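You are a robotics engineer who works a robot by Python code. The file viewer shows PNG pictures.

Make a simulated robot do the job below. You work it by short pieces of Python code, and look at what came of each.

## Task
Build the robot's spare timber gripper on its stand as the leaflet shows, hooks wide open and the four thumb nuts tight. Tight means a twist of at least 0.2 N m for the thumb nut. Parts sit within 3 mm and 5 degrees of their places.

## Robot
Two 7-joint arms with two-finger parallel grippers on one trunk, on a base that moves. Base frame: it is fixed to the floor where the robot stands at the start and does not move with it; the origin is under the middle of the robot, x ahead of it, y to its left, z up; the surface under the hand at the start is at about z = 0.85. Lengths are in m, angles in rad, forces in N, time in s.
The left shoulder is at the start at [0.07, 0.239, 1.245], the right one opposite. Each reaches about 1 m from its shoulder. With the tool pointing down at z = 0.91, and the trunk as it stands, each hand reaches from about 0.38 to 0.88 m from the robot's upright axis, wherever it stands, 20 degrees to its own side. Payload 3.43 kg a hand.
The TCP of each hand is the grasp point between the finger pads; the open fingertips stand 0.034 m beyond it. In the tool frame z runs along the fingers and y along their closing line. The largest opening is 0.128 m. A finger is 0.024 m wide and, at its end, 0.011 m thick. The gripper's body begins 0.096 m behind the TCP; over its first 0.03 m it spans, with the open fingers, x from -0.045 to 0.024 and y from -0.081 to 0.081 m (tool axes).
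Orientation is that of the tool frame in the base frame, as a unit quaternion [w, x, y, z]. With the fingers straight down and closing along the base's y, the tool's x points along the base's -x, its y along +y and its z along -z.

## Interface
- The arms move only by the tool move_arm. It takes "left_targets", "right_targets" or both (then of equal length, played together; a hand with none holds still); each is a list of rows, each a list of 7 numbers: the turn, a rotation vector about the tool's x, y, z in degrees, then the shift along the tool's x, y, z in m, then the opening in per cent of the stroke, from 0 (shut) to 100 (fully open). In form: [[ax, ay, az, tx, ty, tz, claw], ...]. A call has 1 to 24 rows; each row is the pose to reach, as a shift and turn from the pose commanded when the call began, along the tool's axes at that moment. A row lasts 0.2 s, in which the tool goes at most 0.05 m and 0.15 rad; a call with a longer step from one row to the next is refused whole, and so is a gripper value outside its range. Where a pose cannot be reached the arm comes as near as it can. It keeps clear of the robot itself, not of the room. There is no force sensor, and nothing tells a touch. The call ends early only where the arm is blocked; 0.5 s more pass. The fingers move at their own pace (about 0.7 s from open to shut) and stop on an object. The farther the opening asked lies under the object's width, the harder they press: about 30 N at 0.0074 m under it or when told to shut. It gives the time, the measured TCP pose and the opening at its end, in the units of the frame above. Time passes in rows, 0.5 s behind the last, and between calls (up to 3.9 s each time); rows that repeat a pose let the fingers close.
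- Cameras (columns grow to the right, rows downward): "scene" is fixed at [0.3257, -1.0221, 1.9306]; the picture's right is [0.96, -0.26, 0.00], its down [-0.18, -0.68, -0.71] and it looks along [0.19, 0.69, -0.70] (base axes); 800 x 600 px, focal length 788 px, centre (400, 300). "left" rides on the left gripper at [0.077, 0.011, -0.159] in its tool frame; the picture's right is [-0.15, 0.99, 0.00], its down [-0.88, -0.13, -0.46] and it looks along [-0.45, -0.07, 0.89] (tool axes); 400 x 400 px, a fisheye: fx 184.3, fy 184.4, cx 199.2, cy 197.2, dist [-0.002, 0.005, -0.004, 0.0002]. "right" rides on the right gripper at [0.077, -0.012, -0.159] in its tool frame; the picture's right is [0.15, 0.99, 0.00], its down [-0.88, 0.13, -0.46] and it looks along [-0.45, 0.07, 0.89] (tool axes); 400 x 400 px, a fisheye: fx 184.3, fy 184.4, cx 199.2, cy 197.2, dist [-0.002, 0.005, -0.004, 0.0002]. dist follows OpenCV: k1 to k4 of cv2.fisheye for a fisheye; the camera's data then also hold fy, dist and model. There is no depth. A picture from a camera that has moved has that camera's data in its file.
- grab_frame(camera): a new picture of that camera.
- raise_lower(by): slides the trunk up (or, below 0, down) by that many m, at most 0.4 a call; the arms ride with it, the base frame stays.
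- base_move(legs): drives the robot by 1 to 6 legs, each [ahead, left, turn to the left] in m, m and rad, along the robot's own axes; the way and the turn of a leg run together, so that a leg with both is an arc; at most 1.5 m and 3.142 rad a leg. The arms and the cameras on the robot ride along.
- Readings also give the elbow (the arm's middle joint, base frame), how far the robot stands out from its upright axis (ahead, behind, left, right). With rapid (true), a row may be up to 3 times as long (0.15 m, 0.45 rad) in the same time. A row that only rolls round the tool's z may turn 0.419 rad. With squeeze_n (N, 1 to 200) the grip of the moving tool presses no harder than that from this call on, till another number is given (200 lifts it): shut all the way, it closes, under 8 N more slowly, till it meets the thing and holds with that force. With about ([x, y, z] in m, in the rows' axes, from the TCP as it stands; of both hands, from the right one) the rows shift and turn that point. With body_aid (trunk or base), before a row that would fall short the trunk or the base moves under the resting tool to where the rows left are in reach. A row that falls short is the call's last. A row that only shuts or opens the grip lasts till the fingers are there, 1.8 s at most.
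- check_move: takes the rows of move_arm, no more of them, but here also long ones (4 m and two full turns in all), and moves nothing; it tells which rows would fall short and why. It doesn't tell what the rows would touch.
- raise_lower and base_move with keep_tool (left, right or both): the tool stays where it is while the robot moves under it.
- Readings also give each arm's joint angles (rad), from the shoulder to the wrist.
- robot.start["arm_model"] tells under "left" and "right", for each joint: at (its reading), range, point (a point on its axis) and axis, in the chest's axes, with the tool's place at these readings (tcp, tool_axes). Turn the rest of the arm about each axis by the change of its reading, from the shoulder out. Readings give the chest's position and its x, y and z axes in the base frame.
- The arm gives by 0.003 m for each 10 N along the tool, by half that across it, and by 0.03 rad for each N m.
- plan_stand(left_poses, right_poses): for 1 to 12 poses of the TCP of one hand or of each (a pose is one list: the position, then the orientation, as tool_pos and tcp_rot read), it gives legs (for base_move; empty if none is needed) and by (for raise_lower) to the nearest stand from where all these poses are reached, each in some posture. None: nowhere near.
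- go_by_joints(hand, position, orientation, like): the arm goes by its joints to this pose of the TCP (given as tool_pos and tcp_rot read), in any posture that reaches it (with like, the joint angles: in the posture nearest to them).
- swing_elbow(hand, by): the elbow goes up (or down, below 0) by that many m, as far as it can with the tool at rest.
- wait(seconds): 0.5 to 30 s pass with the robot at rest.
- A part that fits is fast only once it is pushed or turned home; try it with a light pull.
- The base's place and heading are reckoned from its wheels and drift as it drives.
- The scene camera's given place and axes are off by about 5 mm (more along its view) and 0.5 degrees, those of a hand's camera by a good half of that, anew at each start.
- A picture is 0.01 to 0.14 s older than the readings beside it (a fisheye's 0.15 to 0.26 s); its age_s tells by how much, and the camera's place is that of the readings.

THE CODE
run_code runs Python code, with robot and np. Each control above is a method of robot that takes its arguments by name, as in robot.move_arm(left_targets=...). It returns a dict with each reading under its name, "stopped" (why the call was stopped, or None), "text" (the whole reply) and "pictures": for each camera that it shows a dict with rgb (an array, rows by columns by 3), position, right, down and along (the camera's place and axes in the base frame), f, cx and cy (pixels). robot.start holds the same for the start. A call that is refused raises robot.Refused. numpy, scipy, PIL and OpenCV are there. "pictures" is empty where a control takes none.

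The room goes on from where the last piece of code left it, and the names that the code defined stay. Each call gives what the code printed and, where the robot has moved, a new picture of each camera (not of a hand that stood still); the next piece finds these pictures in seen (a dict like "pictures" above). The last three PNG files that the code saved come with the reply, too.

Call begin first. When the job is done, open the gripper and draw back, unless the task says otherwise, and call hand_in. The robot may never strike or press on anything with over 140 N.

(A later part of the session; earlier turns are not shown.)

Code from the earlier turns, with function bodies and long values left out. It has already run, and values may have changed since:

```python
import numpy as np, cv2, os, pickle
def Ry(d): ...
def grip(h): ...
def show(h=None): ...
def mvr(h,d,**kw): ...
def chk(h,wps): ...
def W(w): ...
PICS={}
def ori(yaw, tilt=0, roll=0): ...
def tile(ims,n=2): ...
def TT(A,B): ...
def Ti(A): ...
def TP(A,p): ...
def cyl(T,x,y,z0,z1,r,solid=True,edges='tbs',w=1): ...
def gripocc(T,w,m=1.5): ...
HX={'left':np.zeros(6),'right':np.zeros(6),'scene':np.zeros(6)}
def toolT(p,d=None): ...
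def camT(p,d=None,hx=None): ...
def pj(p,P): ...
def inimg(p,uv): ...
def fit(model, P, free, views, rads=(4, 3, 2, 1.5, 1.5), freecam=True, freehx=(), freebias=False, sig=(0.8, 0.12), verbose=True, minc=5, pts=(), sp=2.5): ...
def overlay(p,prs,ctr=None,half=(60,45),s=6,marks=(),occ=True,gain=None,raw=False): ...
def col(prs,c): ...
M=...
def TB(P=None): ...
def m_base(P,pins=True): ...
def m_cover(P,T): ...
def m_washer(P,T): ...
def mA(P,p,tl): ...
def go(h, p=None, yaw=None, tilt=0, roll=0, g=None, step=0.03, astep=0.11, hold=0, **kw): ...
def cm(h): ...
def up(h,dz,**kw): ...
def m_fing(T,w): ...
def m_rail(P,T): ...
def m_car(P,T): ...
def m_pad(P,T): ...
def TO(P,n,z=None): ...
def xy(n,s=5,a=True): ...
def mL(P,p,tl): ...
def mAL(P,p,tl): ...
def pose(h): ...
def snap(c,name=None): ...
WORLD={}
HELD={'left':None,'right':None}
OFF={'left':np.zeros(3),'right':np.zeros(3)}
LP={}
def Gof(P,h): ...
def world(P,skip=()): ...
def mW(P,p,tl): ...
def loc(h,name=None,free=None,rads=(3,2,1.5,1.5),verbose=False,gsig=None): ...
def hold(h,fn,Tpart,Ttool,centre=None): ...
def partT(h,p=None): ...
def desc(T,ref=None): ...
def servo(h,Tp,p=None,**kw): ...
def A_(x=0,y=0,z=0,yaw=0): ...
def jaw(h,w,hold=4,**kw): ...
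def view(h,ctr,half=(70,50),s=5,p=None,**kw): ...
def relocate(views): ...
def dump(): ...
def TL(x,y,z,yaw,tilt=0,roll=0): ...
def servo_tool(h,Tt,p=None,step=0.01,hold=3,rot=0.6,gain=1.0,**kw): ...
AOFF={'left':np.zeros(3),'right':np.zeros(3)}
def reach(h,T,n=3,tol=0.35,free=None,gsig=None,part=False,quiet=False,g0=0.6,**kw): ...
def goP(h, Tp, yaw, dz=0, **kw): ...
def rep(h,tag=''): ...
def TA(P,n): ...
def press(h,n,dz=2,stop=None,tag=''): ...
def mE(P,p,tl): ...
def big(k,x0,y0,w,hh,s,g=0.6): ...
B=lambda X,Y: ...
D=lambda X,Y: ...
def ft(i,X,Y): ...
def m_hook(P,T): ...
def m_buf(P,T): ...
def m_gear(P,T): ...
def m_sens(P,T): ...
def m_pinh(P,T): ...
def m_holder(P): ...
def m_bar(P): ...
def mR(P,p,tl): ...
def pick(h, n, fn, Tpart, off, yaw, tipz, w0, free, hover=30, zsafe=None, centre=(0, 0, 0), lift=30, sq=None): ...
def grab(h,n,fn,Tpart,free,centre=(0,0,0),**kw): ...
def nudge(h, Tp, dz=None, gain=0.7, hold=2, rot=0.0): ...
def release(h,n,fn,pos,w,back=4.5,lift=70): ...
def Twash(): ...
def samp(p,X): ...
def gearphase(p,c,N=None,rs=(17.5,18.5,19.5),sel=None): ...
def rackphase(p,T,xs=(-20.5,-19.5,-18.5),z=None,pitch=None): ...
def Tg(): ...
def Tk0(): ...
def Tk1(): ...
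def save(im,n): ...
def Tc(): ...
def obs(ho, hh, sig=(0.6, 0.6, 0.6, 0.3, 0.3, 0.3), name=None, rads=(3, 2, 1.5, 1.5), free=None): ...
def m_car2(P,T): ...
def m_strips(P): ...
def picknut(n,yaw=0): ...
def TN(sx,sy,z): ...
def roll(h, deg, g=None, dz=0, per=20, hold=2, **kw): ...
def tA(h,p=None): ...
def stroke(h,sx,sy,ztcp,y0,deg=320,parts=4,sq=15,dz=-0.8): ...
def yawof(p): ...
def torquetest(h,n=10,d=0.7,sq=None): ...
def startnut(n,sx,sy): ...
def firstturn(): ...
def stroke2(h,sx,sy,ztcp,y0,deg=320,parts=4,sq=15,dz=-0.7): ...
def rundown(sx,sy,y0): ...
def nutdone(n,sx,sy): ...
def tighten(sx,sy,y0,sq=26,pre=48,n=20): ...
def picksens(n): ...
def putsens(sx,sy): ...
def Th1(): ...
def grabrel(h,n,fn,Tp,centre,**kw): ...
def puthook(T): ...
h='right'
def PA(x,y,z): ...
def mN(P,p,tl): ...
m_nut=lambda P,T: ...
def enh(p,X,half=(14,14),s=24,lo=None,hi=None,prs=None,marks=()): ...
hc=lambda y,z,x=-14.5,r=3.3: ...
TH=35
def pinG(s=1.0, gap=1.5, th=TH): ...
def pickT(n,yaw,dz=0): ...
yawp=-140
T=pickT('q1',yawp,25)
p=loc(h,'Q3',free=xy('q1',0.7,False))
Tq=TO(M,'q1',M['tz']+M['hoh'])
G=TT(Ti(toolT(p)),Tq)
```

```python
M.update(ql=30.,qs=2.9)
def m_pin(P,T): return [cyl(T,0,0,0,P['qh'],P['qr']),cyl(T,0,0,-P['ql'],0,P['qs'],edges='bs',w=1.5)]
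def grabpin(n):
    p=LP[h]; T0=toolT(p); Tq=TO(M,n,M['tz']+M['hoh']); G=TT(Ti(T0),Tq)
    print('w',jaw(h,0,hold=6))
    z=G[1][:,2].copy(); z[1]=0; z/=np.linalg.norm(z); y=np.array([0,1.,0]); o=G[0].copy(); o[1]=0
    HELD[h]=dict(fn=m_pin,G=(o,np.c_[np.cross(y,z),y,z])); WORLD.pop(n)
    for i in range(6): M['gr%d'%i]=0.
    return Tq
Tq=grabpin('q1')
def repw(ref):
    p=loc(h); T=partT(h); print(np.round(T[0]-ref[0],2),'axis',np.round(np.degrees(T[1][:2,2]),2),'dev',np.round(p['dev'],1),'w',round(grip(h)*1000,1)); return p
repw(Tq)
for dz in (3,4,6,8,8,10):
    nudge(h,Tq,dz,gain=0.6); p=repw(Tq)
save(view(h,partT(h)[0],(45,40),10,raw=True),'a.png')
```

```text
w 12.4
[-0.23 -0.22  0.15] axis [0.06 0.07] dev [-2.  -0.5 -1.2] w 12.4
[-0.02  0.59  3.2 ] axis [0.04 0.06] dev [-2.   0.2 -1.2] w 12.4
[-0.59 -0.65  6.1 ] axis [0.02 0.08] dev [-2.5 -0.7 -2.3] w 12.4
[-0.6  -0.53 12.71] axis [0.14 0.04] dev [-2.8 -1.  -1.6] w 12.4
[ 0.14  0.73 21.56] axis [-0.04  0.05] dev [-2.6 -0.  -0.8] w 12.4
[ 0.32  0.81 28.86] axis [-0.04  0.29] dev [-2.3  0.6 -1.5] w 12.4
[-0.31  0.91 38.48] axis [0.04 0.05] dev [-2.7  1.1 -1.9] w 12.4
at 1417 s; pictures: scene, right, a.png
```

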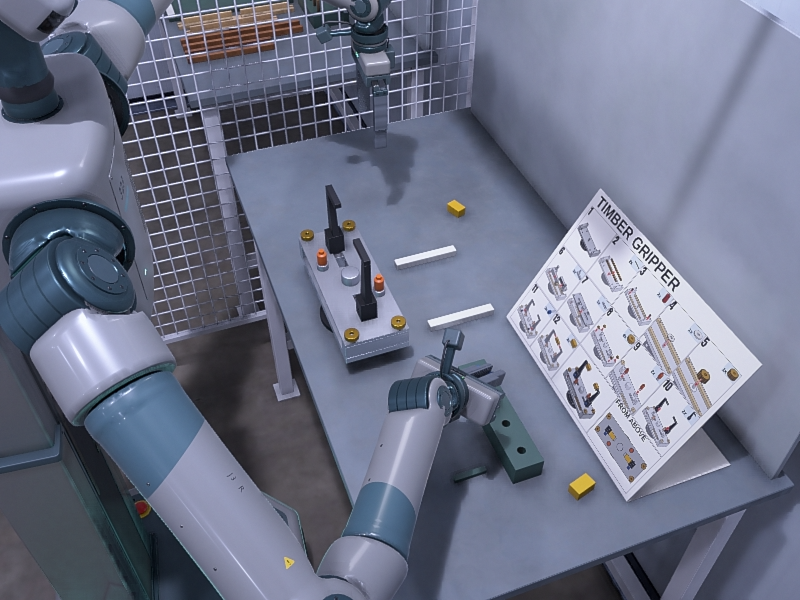

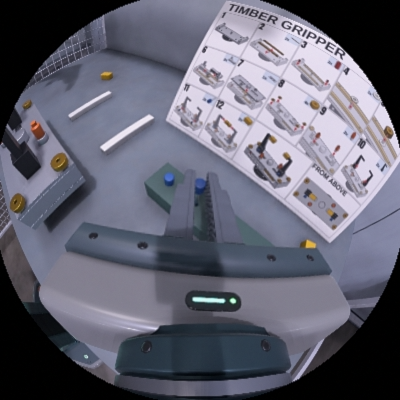

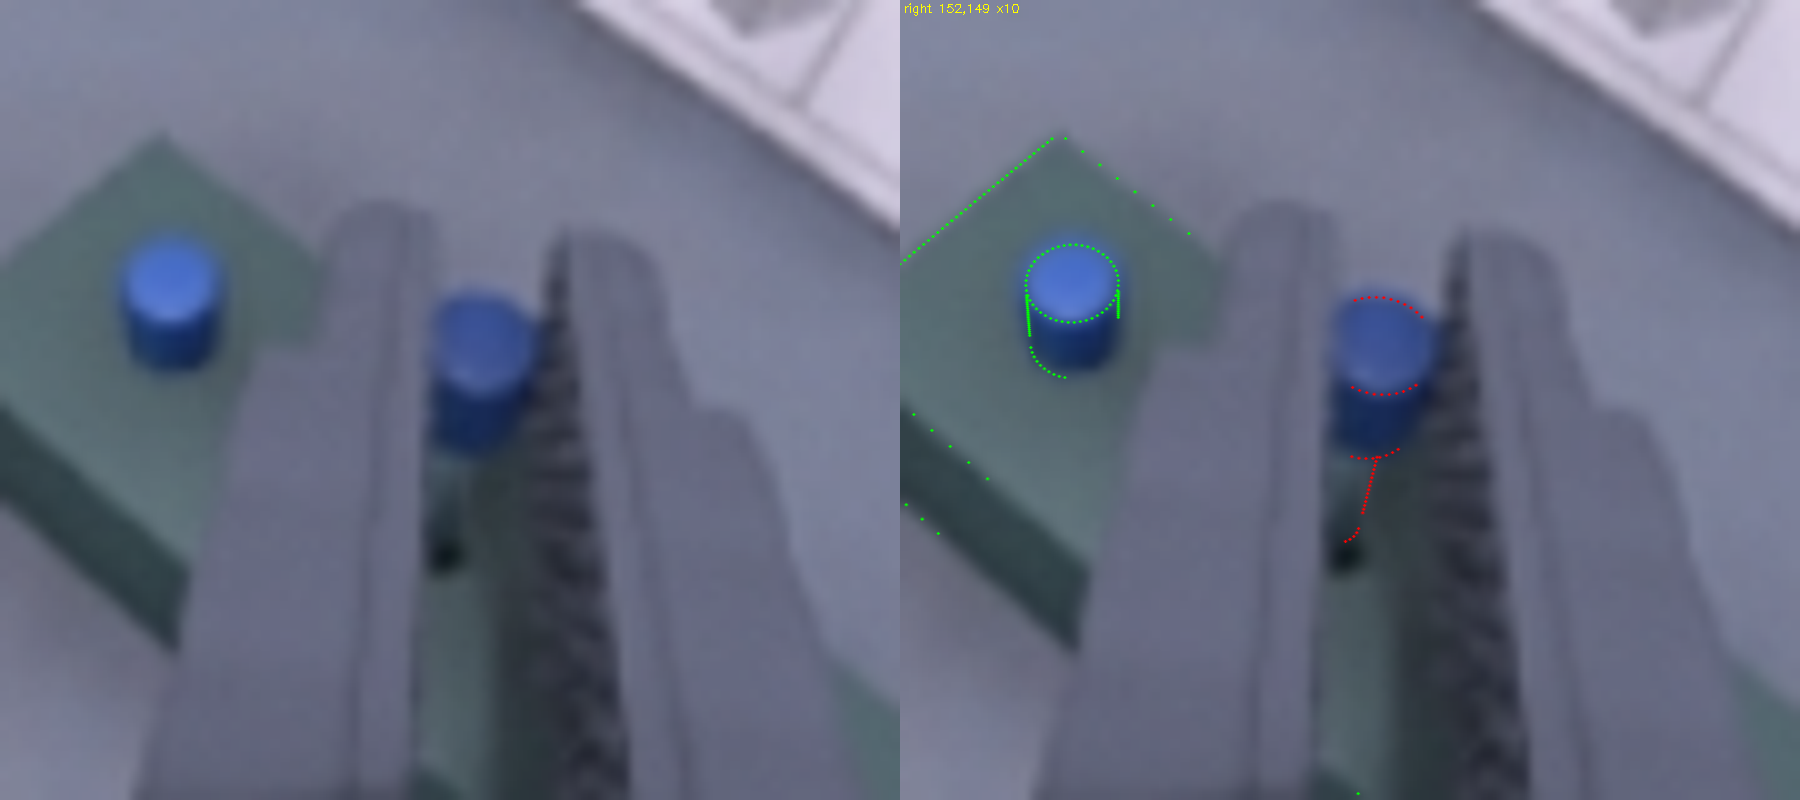

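```python
up(h,50,step=0.02)
go(h,(660,-300,1060),yawp,tilt=-30)
go(h,(680,-320,1100),yawp,tilt=0); show(h)
go(h,(700,-340,1120),-15,tilt=0); show(h)
print(chk(h,[(np.array([720,-380,1200])/1000,ori(-15,35))]))
go(h,(720,-380,1200),-15,tilt=35,hold=3); show(h)
p=loc(h,'Q4'); print(p['dev'],p['adev'])
def scn(name):
    s=snap('scene',name); s['Th']=toolT(LP[h]); s['occ']=gripocc(s['Th'],grip(h)*1000,0.5); return s
s=scn('S4')
save(overlay(s,col(m_pin(M,partT(h)),(255,0,0)),partT(h)[0],(35,30),12,raw=True),'a.png')
save(view(h,partT(h)[0],(25,25),16,raw=True),'b.png')
```

```text
right [ 0.6782 -0.3195  1.0998] rpy [   0.07   -0.15 -140.04] w 0.0124 q [1.389, 0.656, -1.304, 1.752, -1.691, 1.747, 0.367] elb [0.4827, -0.5907, 1.2837] stop None t 1421.2
right [ 0.6987 -0.3379  1.1201] rpy [ -0.37   0.18 -15.09] w 0.0124 q [1.459, 0.667, -1.349, 1.674, -1.646, 1.733, -1.887] elb [0.4828, -0.5953, 1.3044] stop None t 1425.6
every row is in reach
right [ 0.7164 -0.3768  1.1982] rpy [ -0.06 -35.12 -15.08] w 0.0124 q [1.552, 0.817, -1.391, 2.07, -2.122, 1.665, -1.698] elb [0.447, -0.6466, 1.3394] stop None t 1427.4
[-4.4609  2.6551 -2.7962] [-0.0949 -0.0361 -0.1546]
at 1427 s; pictures: scene, right, a.png, b.png
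```

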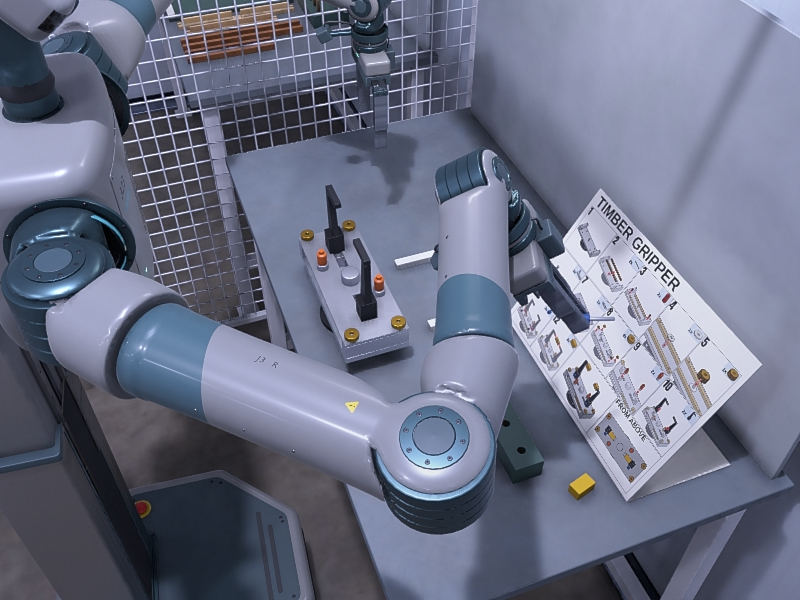

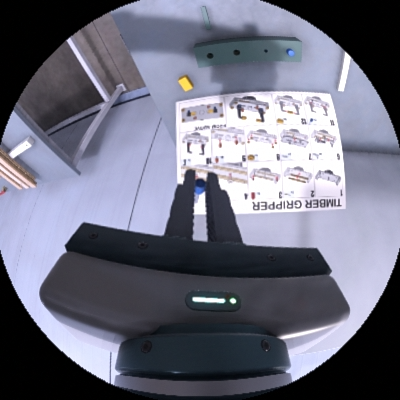

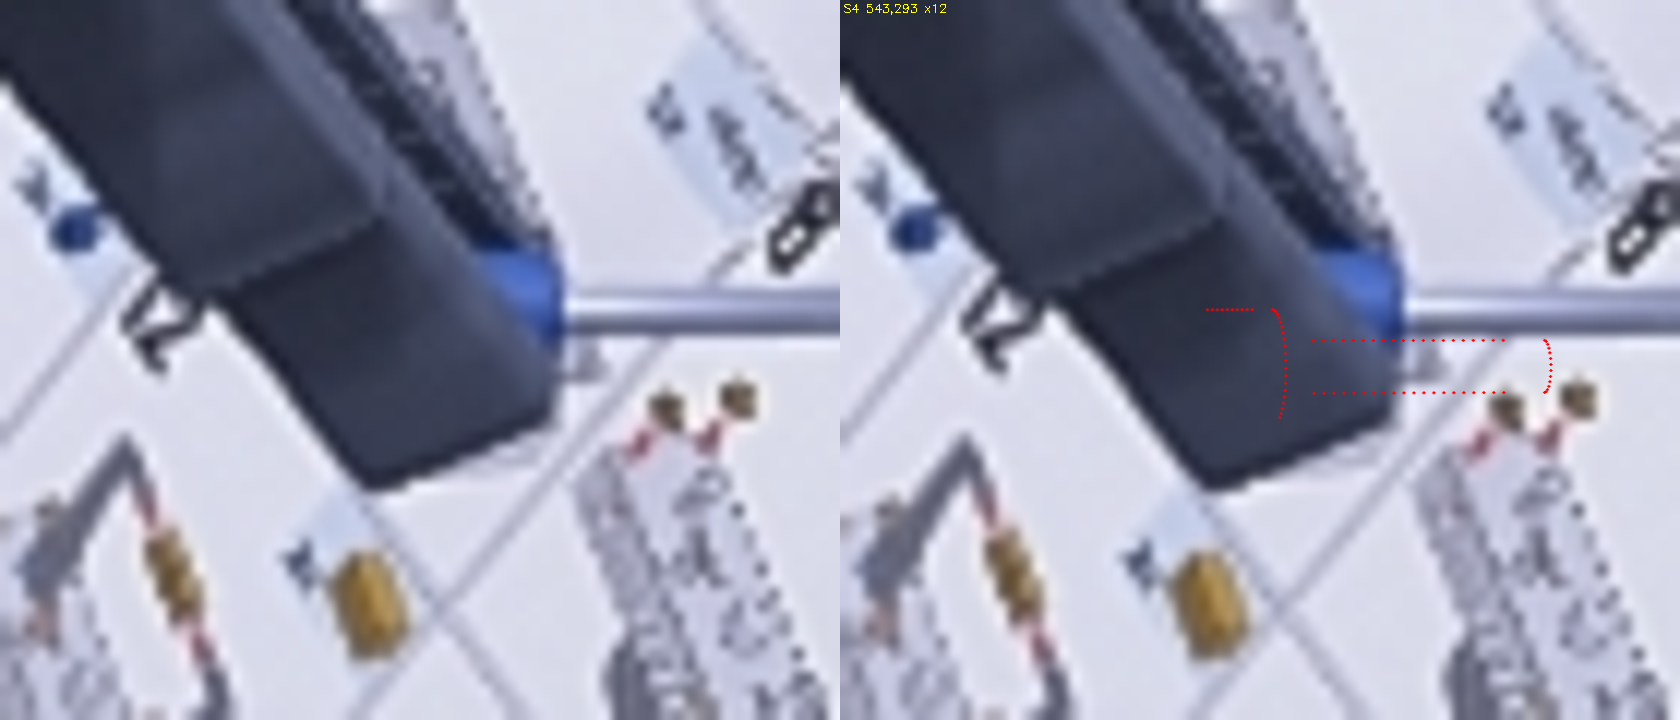

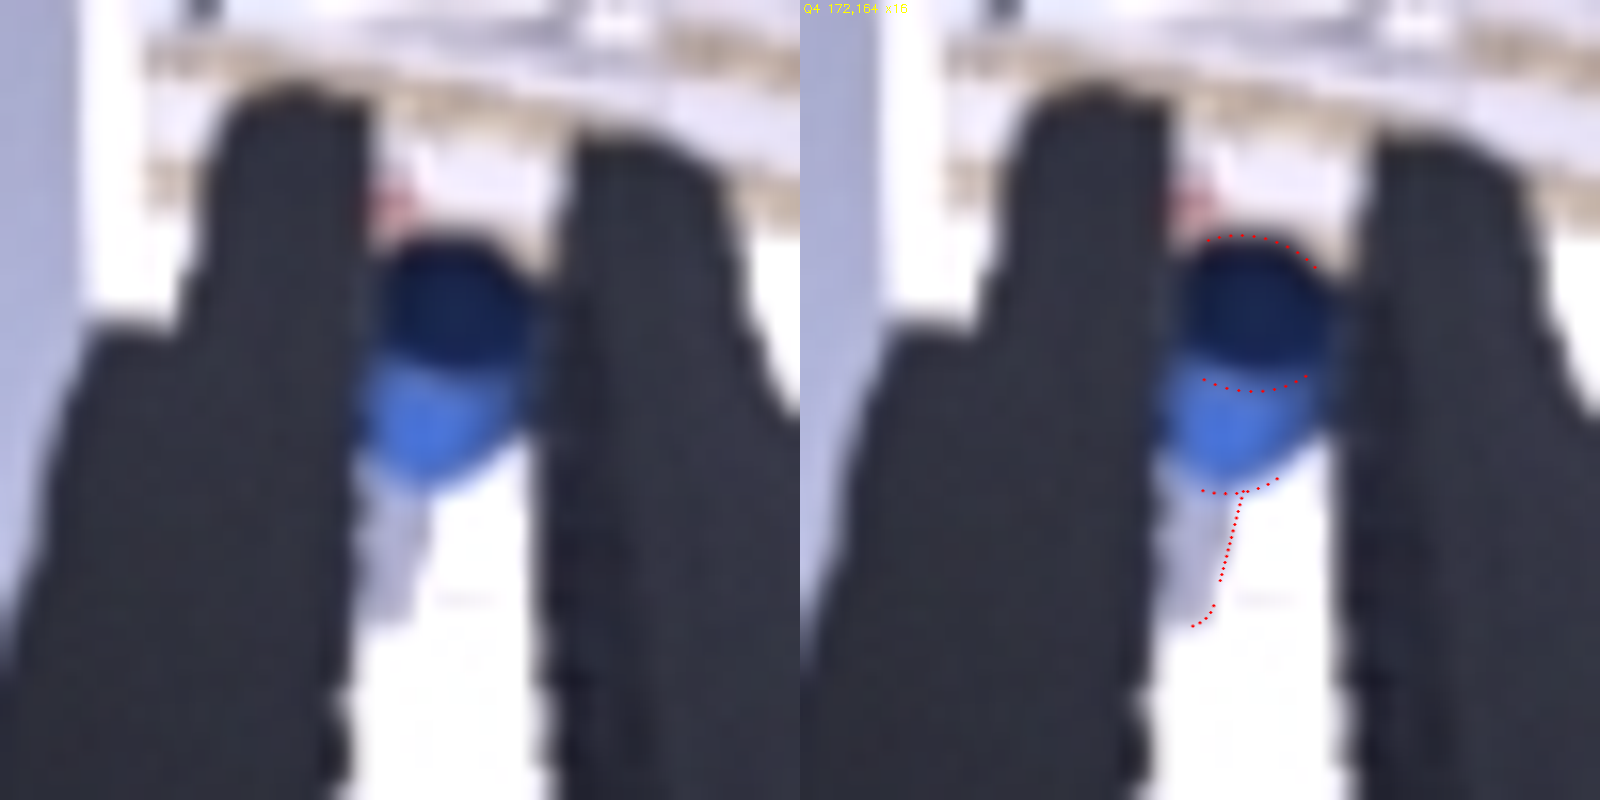

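```python
print(HX['scene'])
s=PICS['S4']
save(overlay(s,world(M),PA(0,-50,50),(130,130),4),'a.png')
```

```text
[0. 0. 0. 0. 0. 0.]
at 1427 s; pictures: a.png
```

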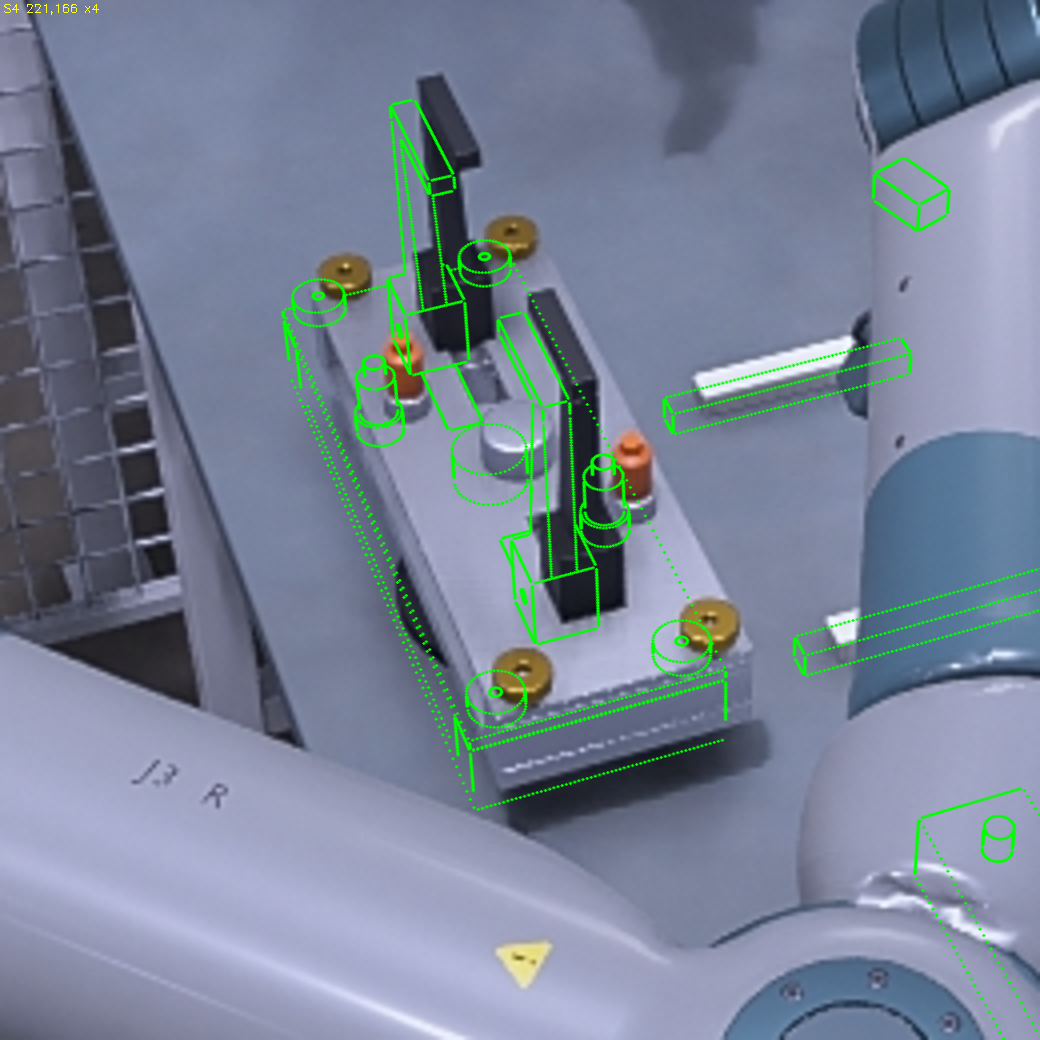

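```python
HX['scene']=np.array([0,0,0,-0.41,-0.49,0.])
s=PICS['S4']; occ0=s['occ']
asm=world(M,skip=('d0','d1','holder','bar','q0','strips'))
fit(lambda P,p,tl:asm,M,{},[s],rads=(2.5,2,1.5,1.2),freehx=('scene',))
def pinscene(views,own=(),rads=(3,2.5,2,1.5,1.5),free=None):
    P=dict(M); fr={}
    for i,v in enumerate(views):
        P['su%d'%i]=v.get('su',0.); P['sv%d'%i]=v.get('sv',0.); fr['su%d'%i]=4; fr['sv%d'%i]=4; v['i']=i
    P['pt']=M.get('pt',0.); P['pu']=M.get('pu',0.); P['pa']=M.get('pa',0.); fr.update(free or dict(pt=2,pu=0.5,ql=2,qs=0.5))
    def mod(P,p,tl):
        G=TT(HELD[h]['G'],(np.array([P['pu'],0,P['pa']]),Ry(P['pt'])))
        if p['cam']=='scene':
            C=camT(p); Th=p['Th']; T=TT((Th[0]+C[1]@np.array([P['su%d'%p['i']],P['sv%d'%p['i']],0]),Th[1]),G)
            return col([cyl(T,0,0,0,P['qh'],P['qr'],edges='b'),cyl(T,0,0,-P['ql'],0,P['qs'],edges='bs',w=2)],(255,0,0))
        return col(m_pin(P,TT(tl,G)),(255,0,0))
    fit(mod,P,fr,list(views)+list(own),rads=rads,freecam=False,sp=1.0)
    for i,v in enumerate(views): v['su']=P['su%d'%i]; v['sv']=P['sv%d'%i]
    return P,mod
s['occ']=[]
print(pj(s,partT(h)[0]))
save(overlay(s,col(m_pin(M,partT(h)),(255,0,0)),TP(partT(h),(0,0,-12)),(30,20),14,raw=True),'a.png')
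```

```text
| [(1920, 0.21)]
HX scene [-4.34 -0.31  7.74 -0.41 -0.33 -0.2 ] [1.46 1.85 1.59 0.08 0.06 0.05]
[[587.8856 318.5547]]
at 1427 s; pictures: a.png
```

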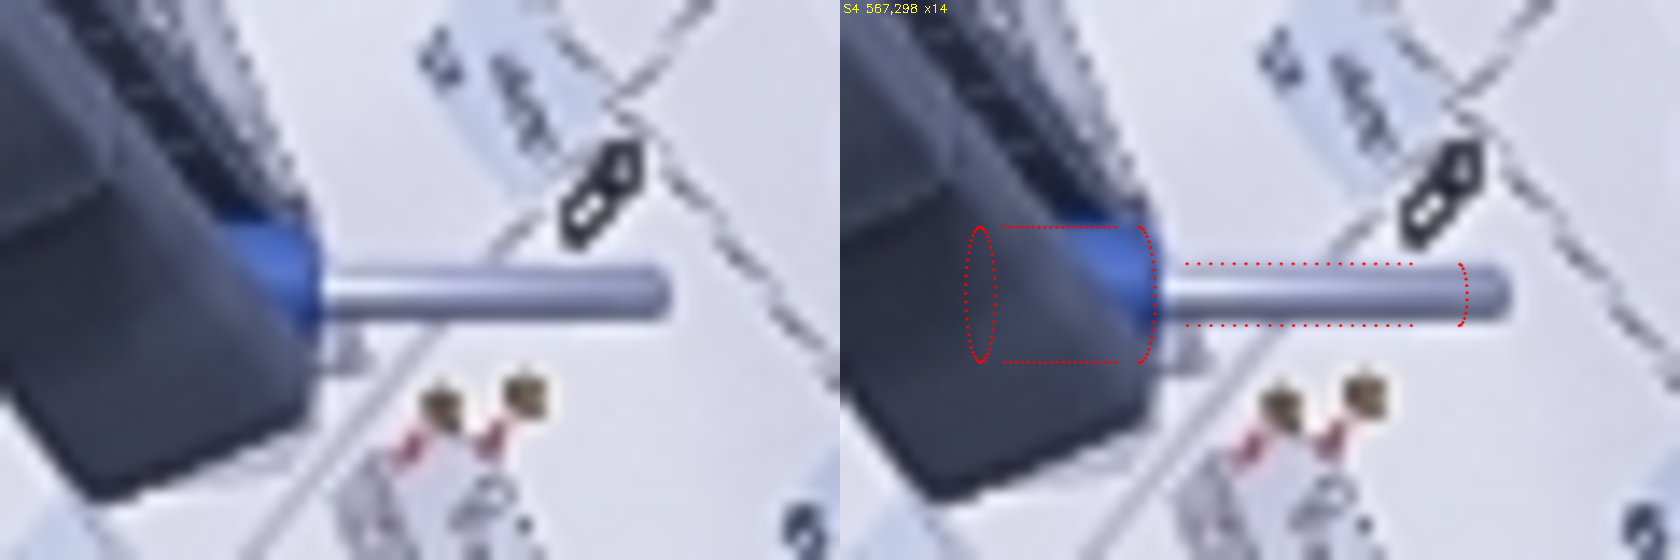

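```python
M.update(ql=32.5,qs=2.7)
s['su']=0.6; s['sv']=-0.4
P,mod=pinscene([s],rads=(1.5,1.2,1.2,1.2),free=dict(pt=2,ql=2,qs=0.5))
a=overlay(s,mod(P,s,None),TP(partT(h),(0,0,-12)),(30,20),14,raw=True)
p=PICS['Q4']
b=overlay(p,mod(P,p,toolT(p)),partT(h)[0],(20,20),21,raw=True,occ=False)
save(tile([a,b],1),'a.png')
# shaft centre line straight from the picture
g=s['rgb'].astype(float).mean(2)
for u in range(593,612,2):
    colv=g[312:326,u]; e=np.diff(colv); j=np.argmax(e); a_,b_,c_=e[j-1:j+2]; print(u, round(312+j+.5+0.5*(a_-c_)/(a_-2*b_+c_),2),end='; ')
print(pj(s,TP(partT(h),[(0,0,-5),(0,0,-30)])))
```

```text
su0=0.81(0.32) sv0=-0.20(0.26) pt=0.43(1.13) ql=33.21(0.48) qs=2.76(0.13) | [(79, 0.09)]
593 320.59; 595 320.58; 597 320.62; 599 320.59; 601 320.56; 603 320.57; 605 320.56; 607 320.55; 609 314.53; 611 320.53; [[591.6914 318.556 ]
 [610.7234 318.5626]]
at 1427 s; pictures: a.png
```

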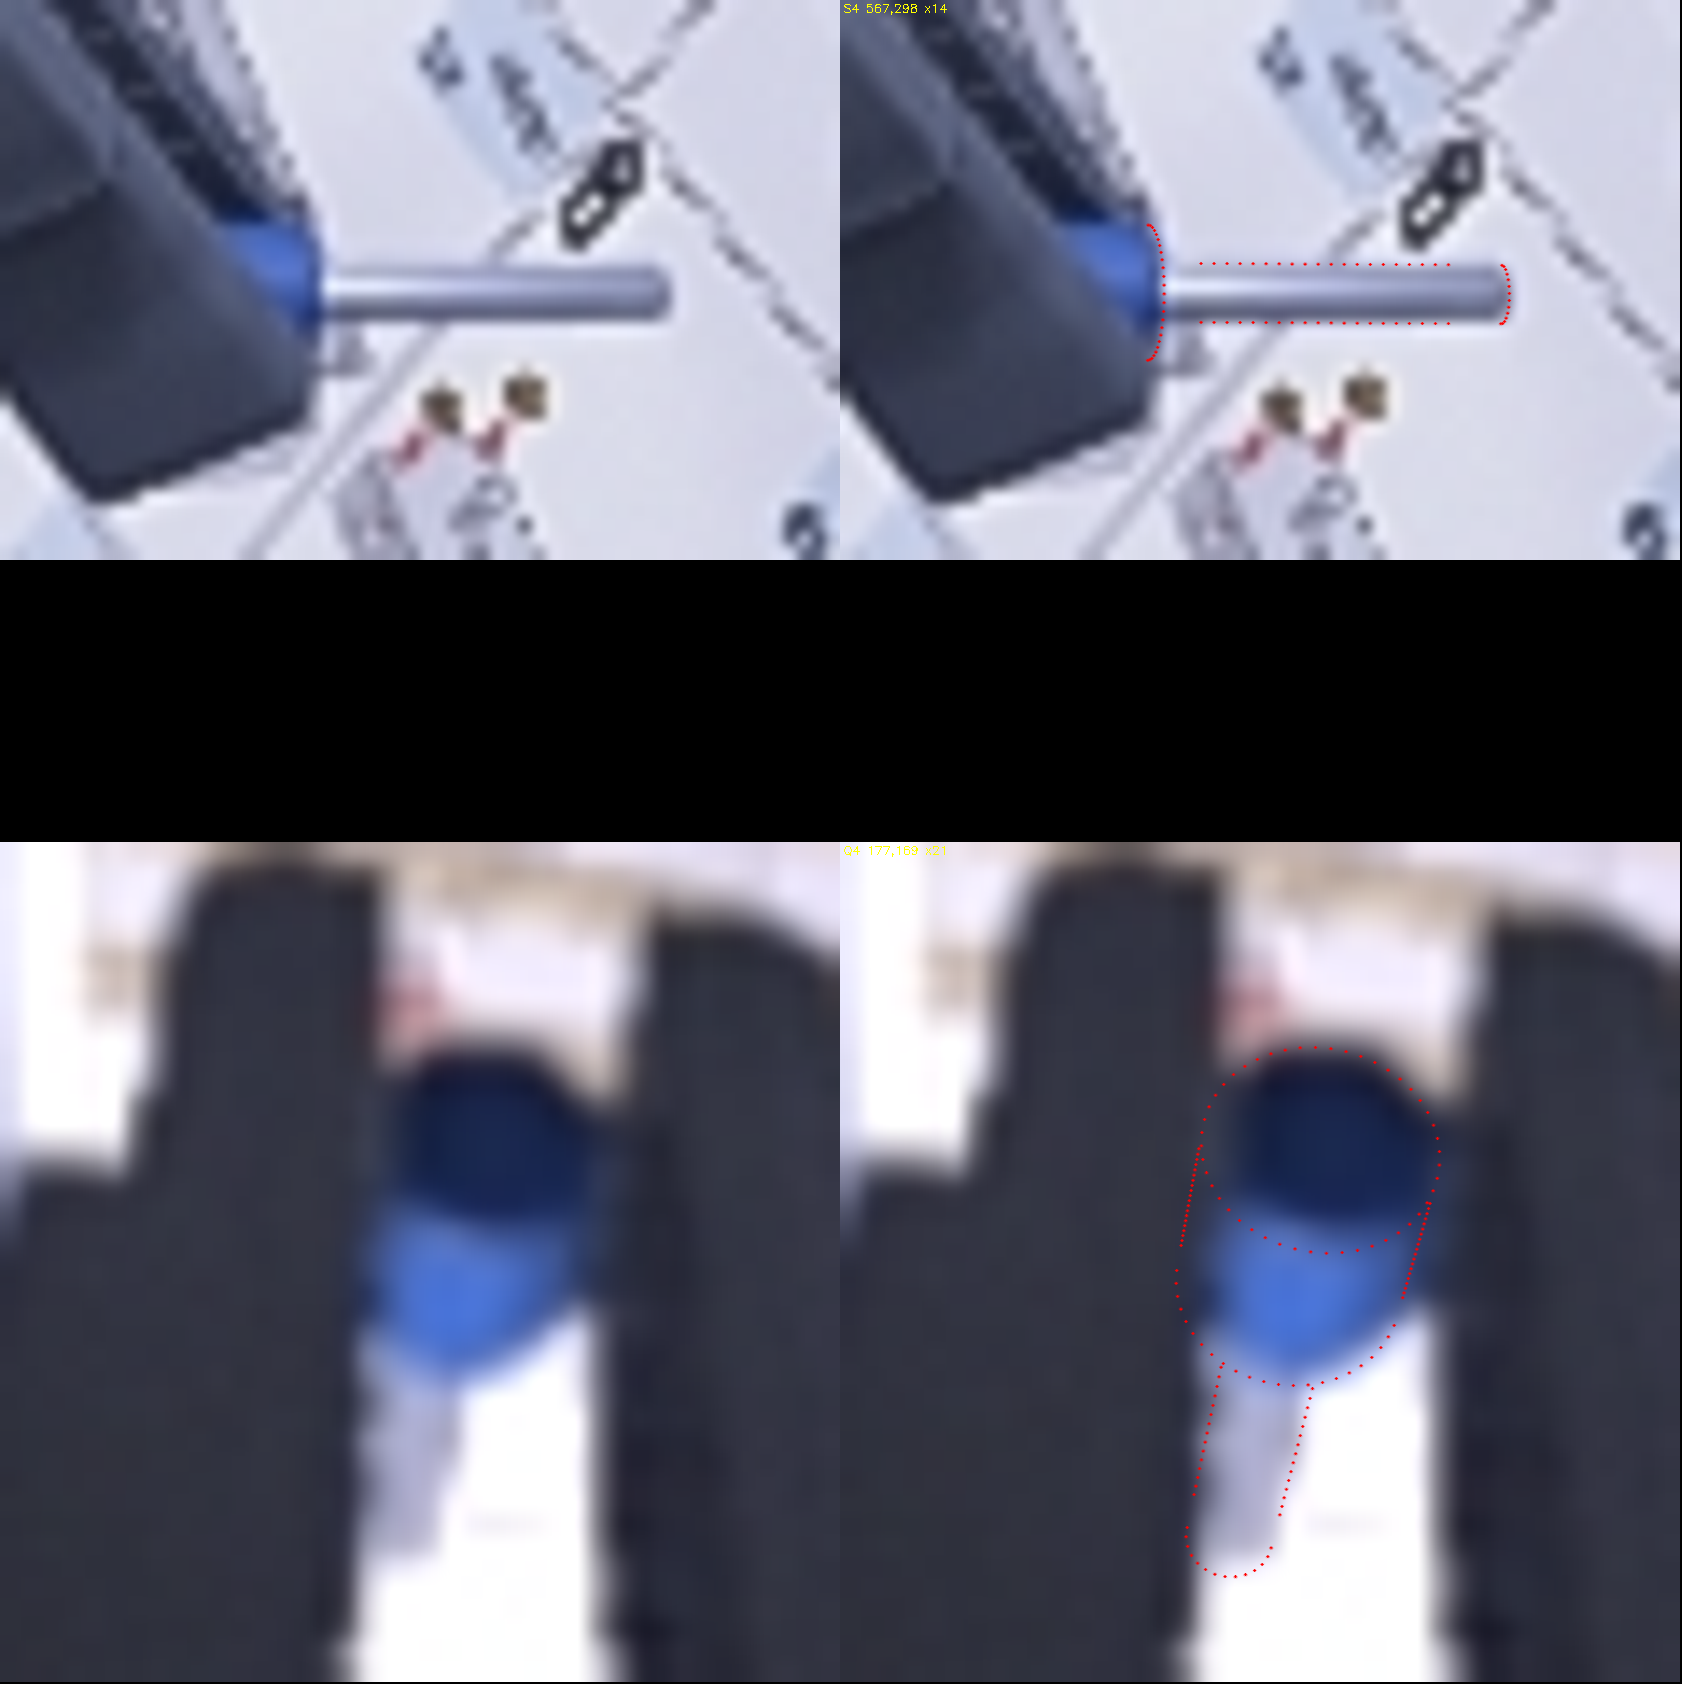

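```python
M.update(ql=33.,qs=2.75)
def m_pin(P,T): return [cyl(T,0,0,0,P['qh'],P['qr'],w=0.3),cyl(T,0,0,-P['ql'],0,P['qs'],edges='s',w=0.3)]
HELD[h]['fn']=m_pin
RP=np.array([[0,0,-1.],[0,1,0],[1,0,0]])
def PT(x,y,z=51.6): return TT(TB(),(np.array([x,y,z],float),RP))
def pinrep(tag=''):
    p=loc(h); T=TT(Ti(TB()),partT(h)); tip=TP(T,(0,0,-33.5)); d=-T[1][:,2]
    print(tag,'head',np.round(T[0],2),'tip',np.round(tip,2),'dir',np.round(np.degrees(d[1:]),2),'dev',np.round(TB()[1].T@p['dev'],1),np.round(p['adev'],2),'w',round(grip(h)*1000,1)); return T,tip
go(h,(620,-320,1130),5.5,tilt=0)
go(h,PA(-80,-200,190),5.5,tilt=0)
go(h,PA(-88,-110,160),5.5,tilt=15); show(h)
go(h,PA(-86,-94,115),5.5,tilt=33,step=0.015,hold=2); show(h)
pinrep()
OFF[h]=LP[h]['dev'].copy(); AOFF[h]=LP[h]['adev']*0.6
servo(h,PT(-54,-94.3,60),step=0.012); pinrep(); show(h)
save(view(h,partT(h)[0],(40,40),10,raw=True,gain=0.7),'a.png')
```

```text
right [ 0.4235 -0.1003  1.0609] rpy [  0.08 -15.08   5.51] w 0.0124 q [1.485, 0.127, -1.66, 2.426, -1.92, 1.726, -0.955] elb [0.5565, -0.3823, 1.2979] stop None t 1433.6
right [ 0.422  -0.0821  1.0158] rpy [ -0.13 -33.16   5.63] w 0.0124 q [1.564, -0.11, -2.035, 2.454, -2.276, 1.768, -0.606] elb [0.5526, -0.2787, 1.3189] stop None t 1435.1
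 head [-58.91 -93.19  89.88] tip [-25.42 -93.15  88.85] dir [ 0.07 -1.75] dev [-3.1  0.8 -2.2] [-0.11 -0.18  0.08] w 12.4
 head [-51.59 -96.24  60.98] tip [-18.09 -96.19  60.89] dir [ 0.1  -0.16] dev [-0.6 -1.2 -1.2] [-0.1   0.01  0.17] w 12.4
right [ 0.4291 -0.0839  0.9843] rpy [  0.17 -34.74   5.57] w 0.0124 q [1.517, -0.113, -2.126, 2.419, -2.382, 1.766, -0.597] elb [0.5511, -0.2797, 1.3] stop None t 1436.3
at 1436 s; pictures: scene, right, a.png
```

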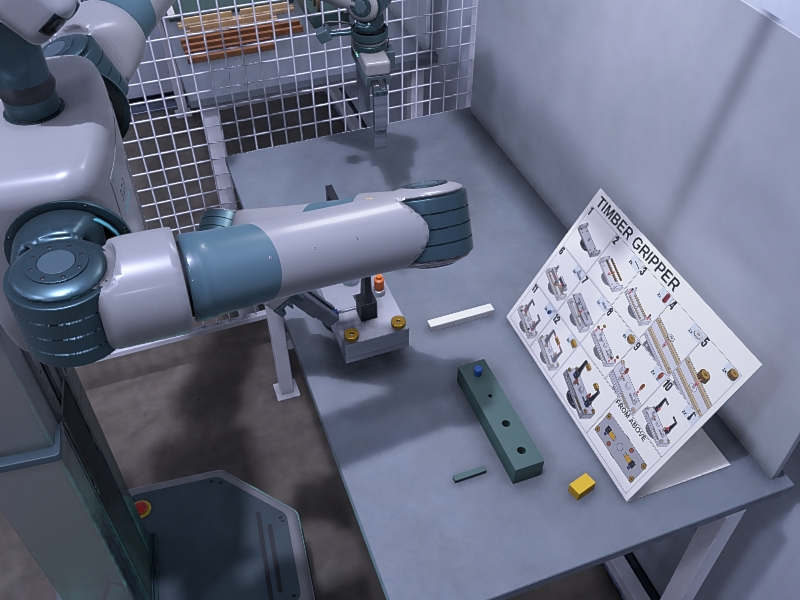

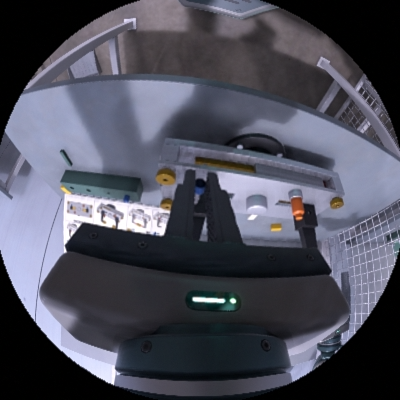

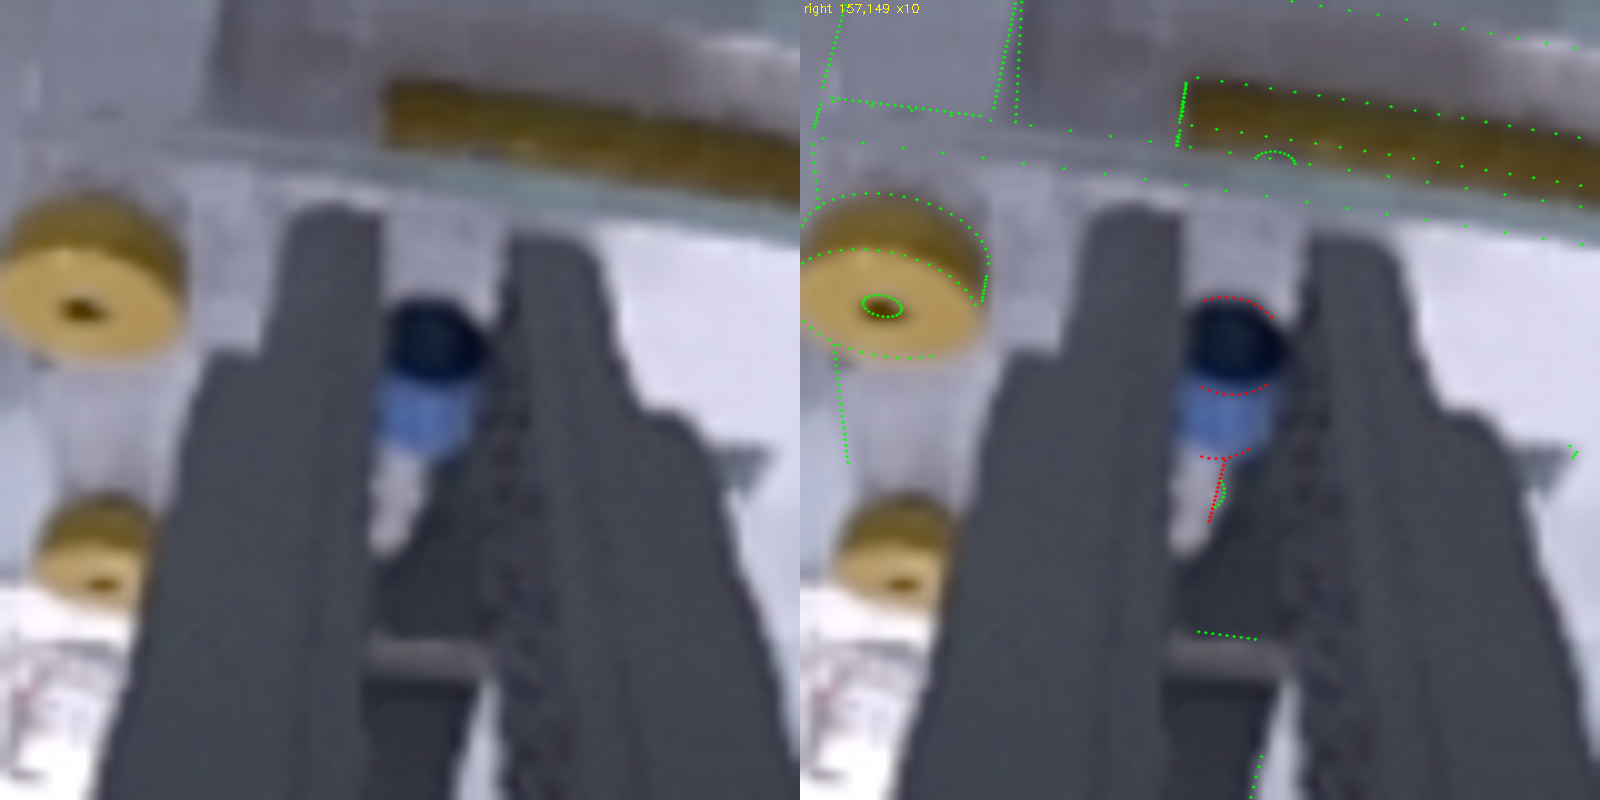

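```python
def pstep(dx,y,z,gain=0.7,hold=2,tag='',useTip=True):
    T=TT(Ti(TB()),partT(h)); q=TP(T,(0,0,-33.5)) if useTip else T[0]
    d=np.array([dx,gain*(y-q[1]),gain*(z-q[2])])
    mvr(h,TB()[1]@d/1000,hold=hold,step=0.005); return pinrep(tag)
yp,zp=-94.3,51.6
T,tip=pstep(0,yp,zp,1.0,3)
for i in range(2):
    T,tip=pstep(0.6*(-17.3-tip[0]),yp,zp,0.8,3)
s=scn('S5')
a=overlay(s,world(M)+col(m_pin(M,partT(h)),(255,0,0)),TP(partT(h),(0,0,-15)),(30,22),14,raw=True)
p=LP[h]
b=overlay(p,col(m_pin(M,partT(h)),(255,0,0))+hc(yp,zp),TP(partT(h),(0,0,-15)),(20,20),21,raw=True,occ=False,gain=0.7)
save(tile([a],1),'a.png'); save(b,'b.png')
```

```text
head [-51.46 -93.61  51.5 ] tip [-17.96 -93.56  51.37] dir [ 0.08 -0.21] dev [-0.4 -0.5 -1.3] [-0.02  0.07  0.15] w 12.4
 head [-51.4  -93.74  51.72] tip [-17.9  -93.68  51.6 ] dir [ 0.09 -0.2 ] dev [-0.8  0.  -1.3] [-0.01  0.05  0.16] w 12.4
 head [-51.45 -93.69  51.68] tip [-17.95 -93.65  51.57] dir [ 0.08 -0.2 ] dev [-1.2  0.5 -1.3] [-0.01  0.05  0.15] w 12.4
at 1439 s; pictures: scene, right, a.png, b.png
```

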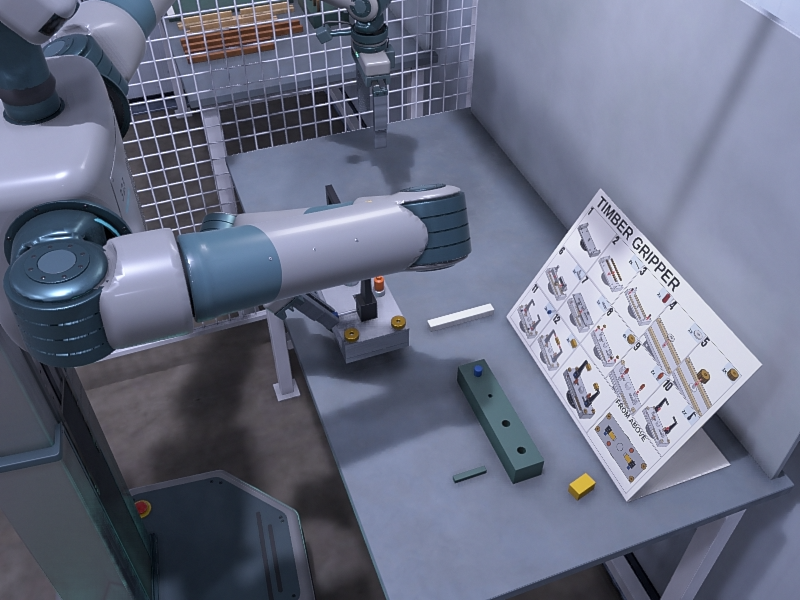

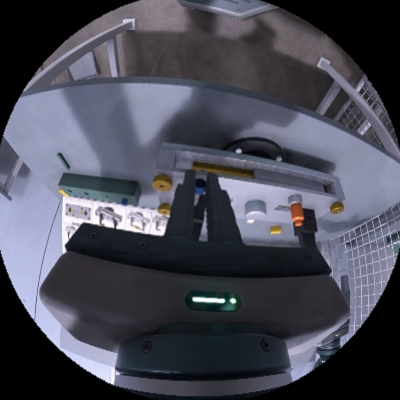

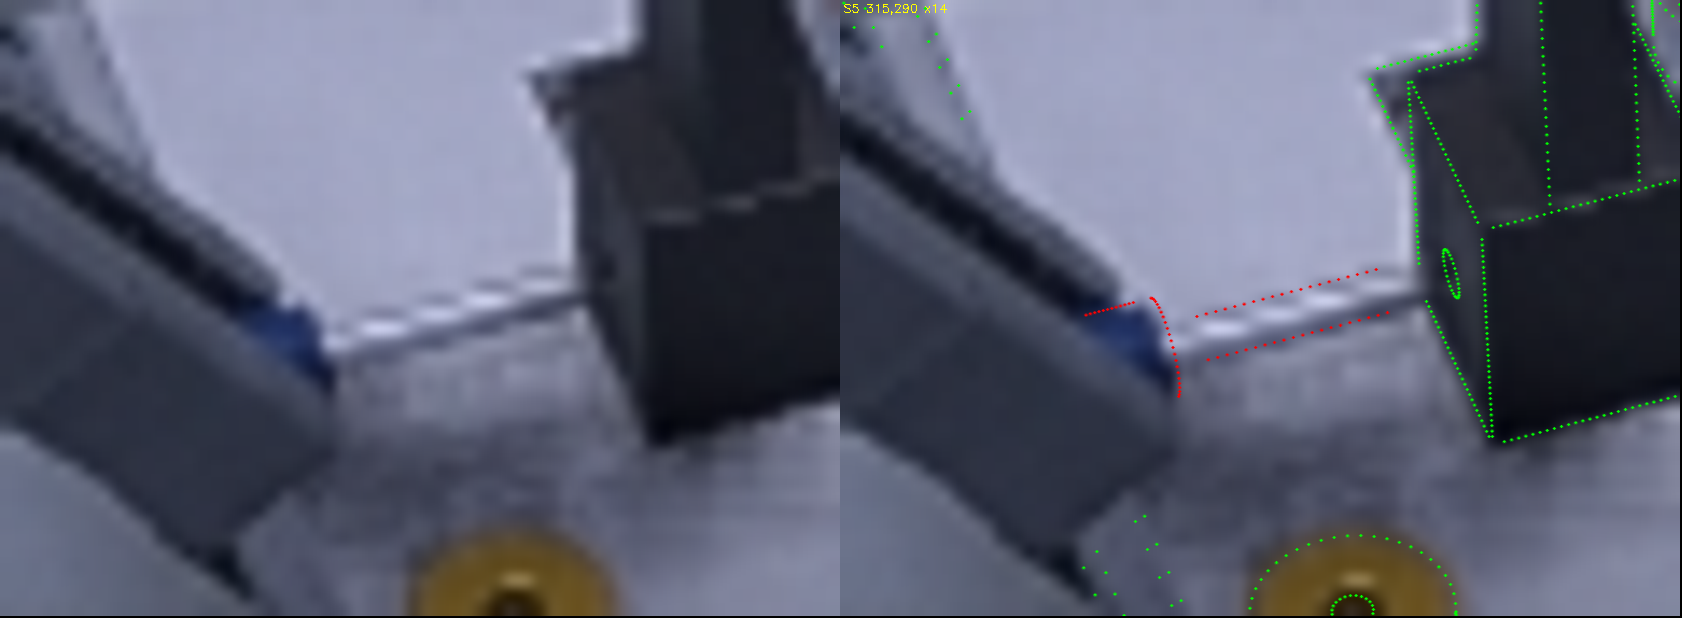

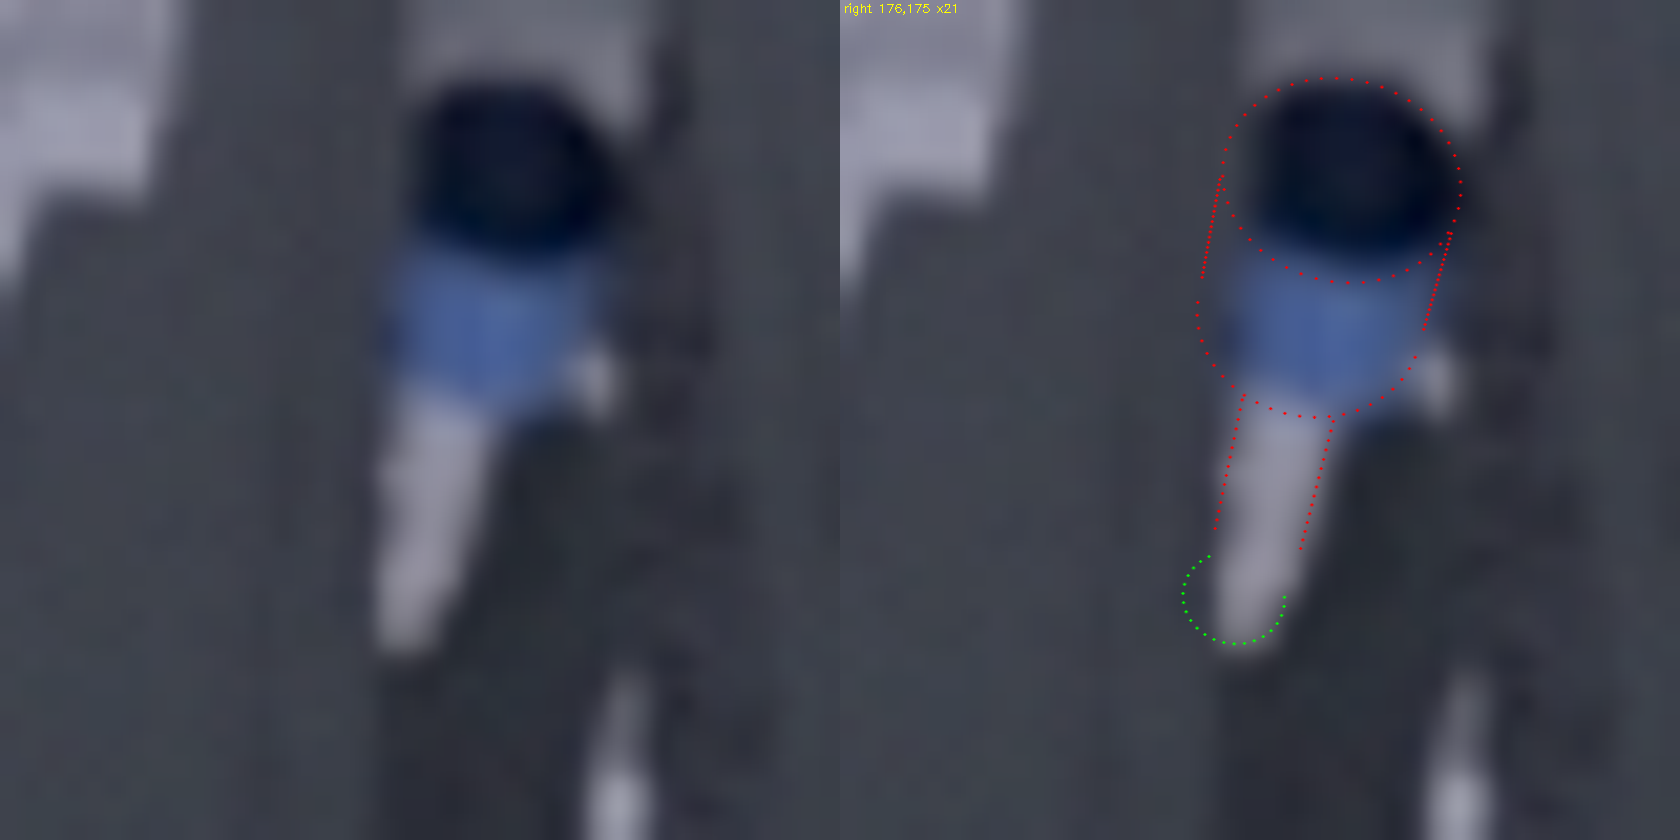

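```python
for dx in (1.2,1.2,1.2,1.2,1.5,1.5):
    T,tip=pstep(dx,yp,zp,0.5)
    if (TB()[1].T@LP[h]['dev'])[0]<-3.8: break
p=LP[h]
save(overlay(p,col(m_pin(M,partT(h)),(255,0,0))+hc(yp,zp),TP(partT(h),(0,0,-15)),(20,20),21,raw=True,occ=False,gain=0.7),'b.png')
```

```text
head [-50.07 -93.83  51.43] tip [-16.57 -93.78  51.34] dir [ 0.09 -0.14] dev [-1.   0.7 -1.6] [-0.03 -0.    0.16] w 12.4
 head [-48.35 -94.8   51.77] tip [-14.85 -94.74  51.67] dir [ 0.11 -0.17] dev [-0.5  0.  -1.4] [-0.1   0.02  0.18] w 12.4
 head [-47.3  -94.78  52.19] tip [-13.8  -94.73  52.08] dir [ 0.08 -0.19] dev [-0.6 -0.1 -0.9] [-0.07  0.04  0.15] w 12.4
 head [-45.82 -94.16  51.26] tip [-12.32 -94.14  51.15] dir [ 0.04 -0.18] dev [-0.4  0.3 -1.6] [-0.12  0.03  0.11] w 12.4
 head [-44.1  -93.68  51.5 ] tip [-10.6  -93.69  51.41] dir [-0.02 -0.15] dev [-0.2  0.9 -1.6] [-0.1   0.    0.05] w 12.4
 head [-42.92 -93.59  51.66] tip [ -9.42 -93.56  51.58] dir [ 0.04 -0.15] dev [-0.5  1.2 -1.6] [-0.06 -0.    0.11] w 12.4
at 1443 s; pictures: scene, right, b.png
```

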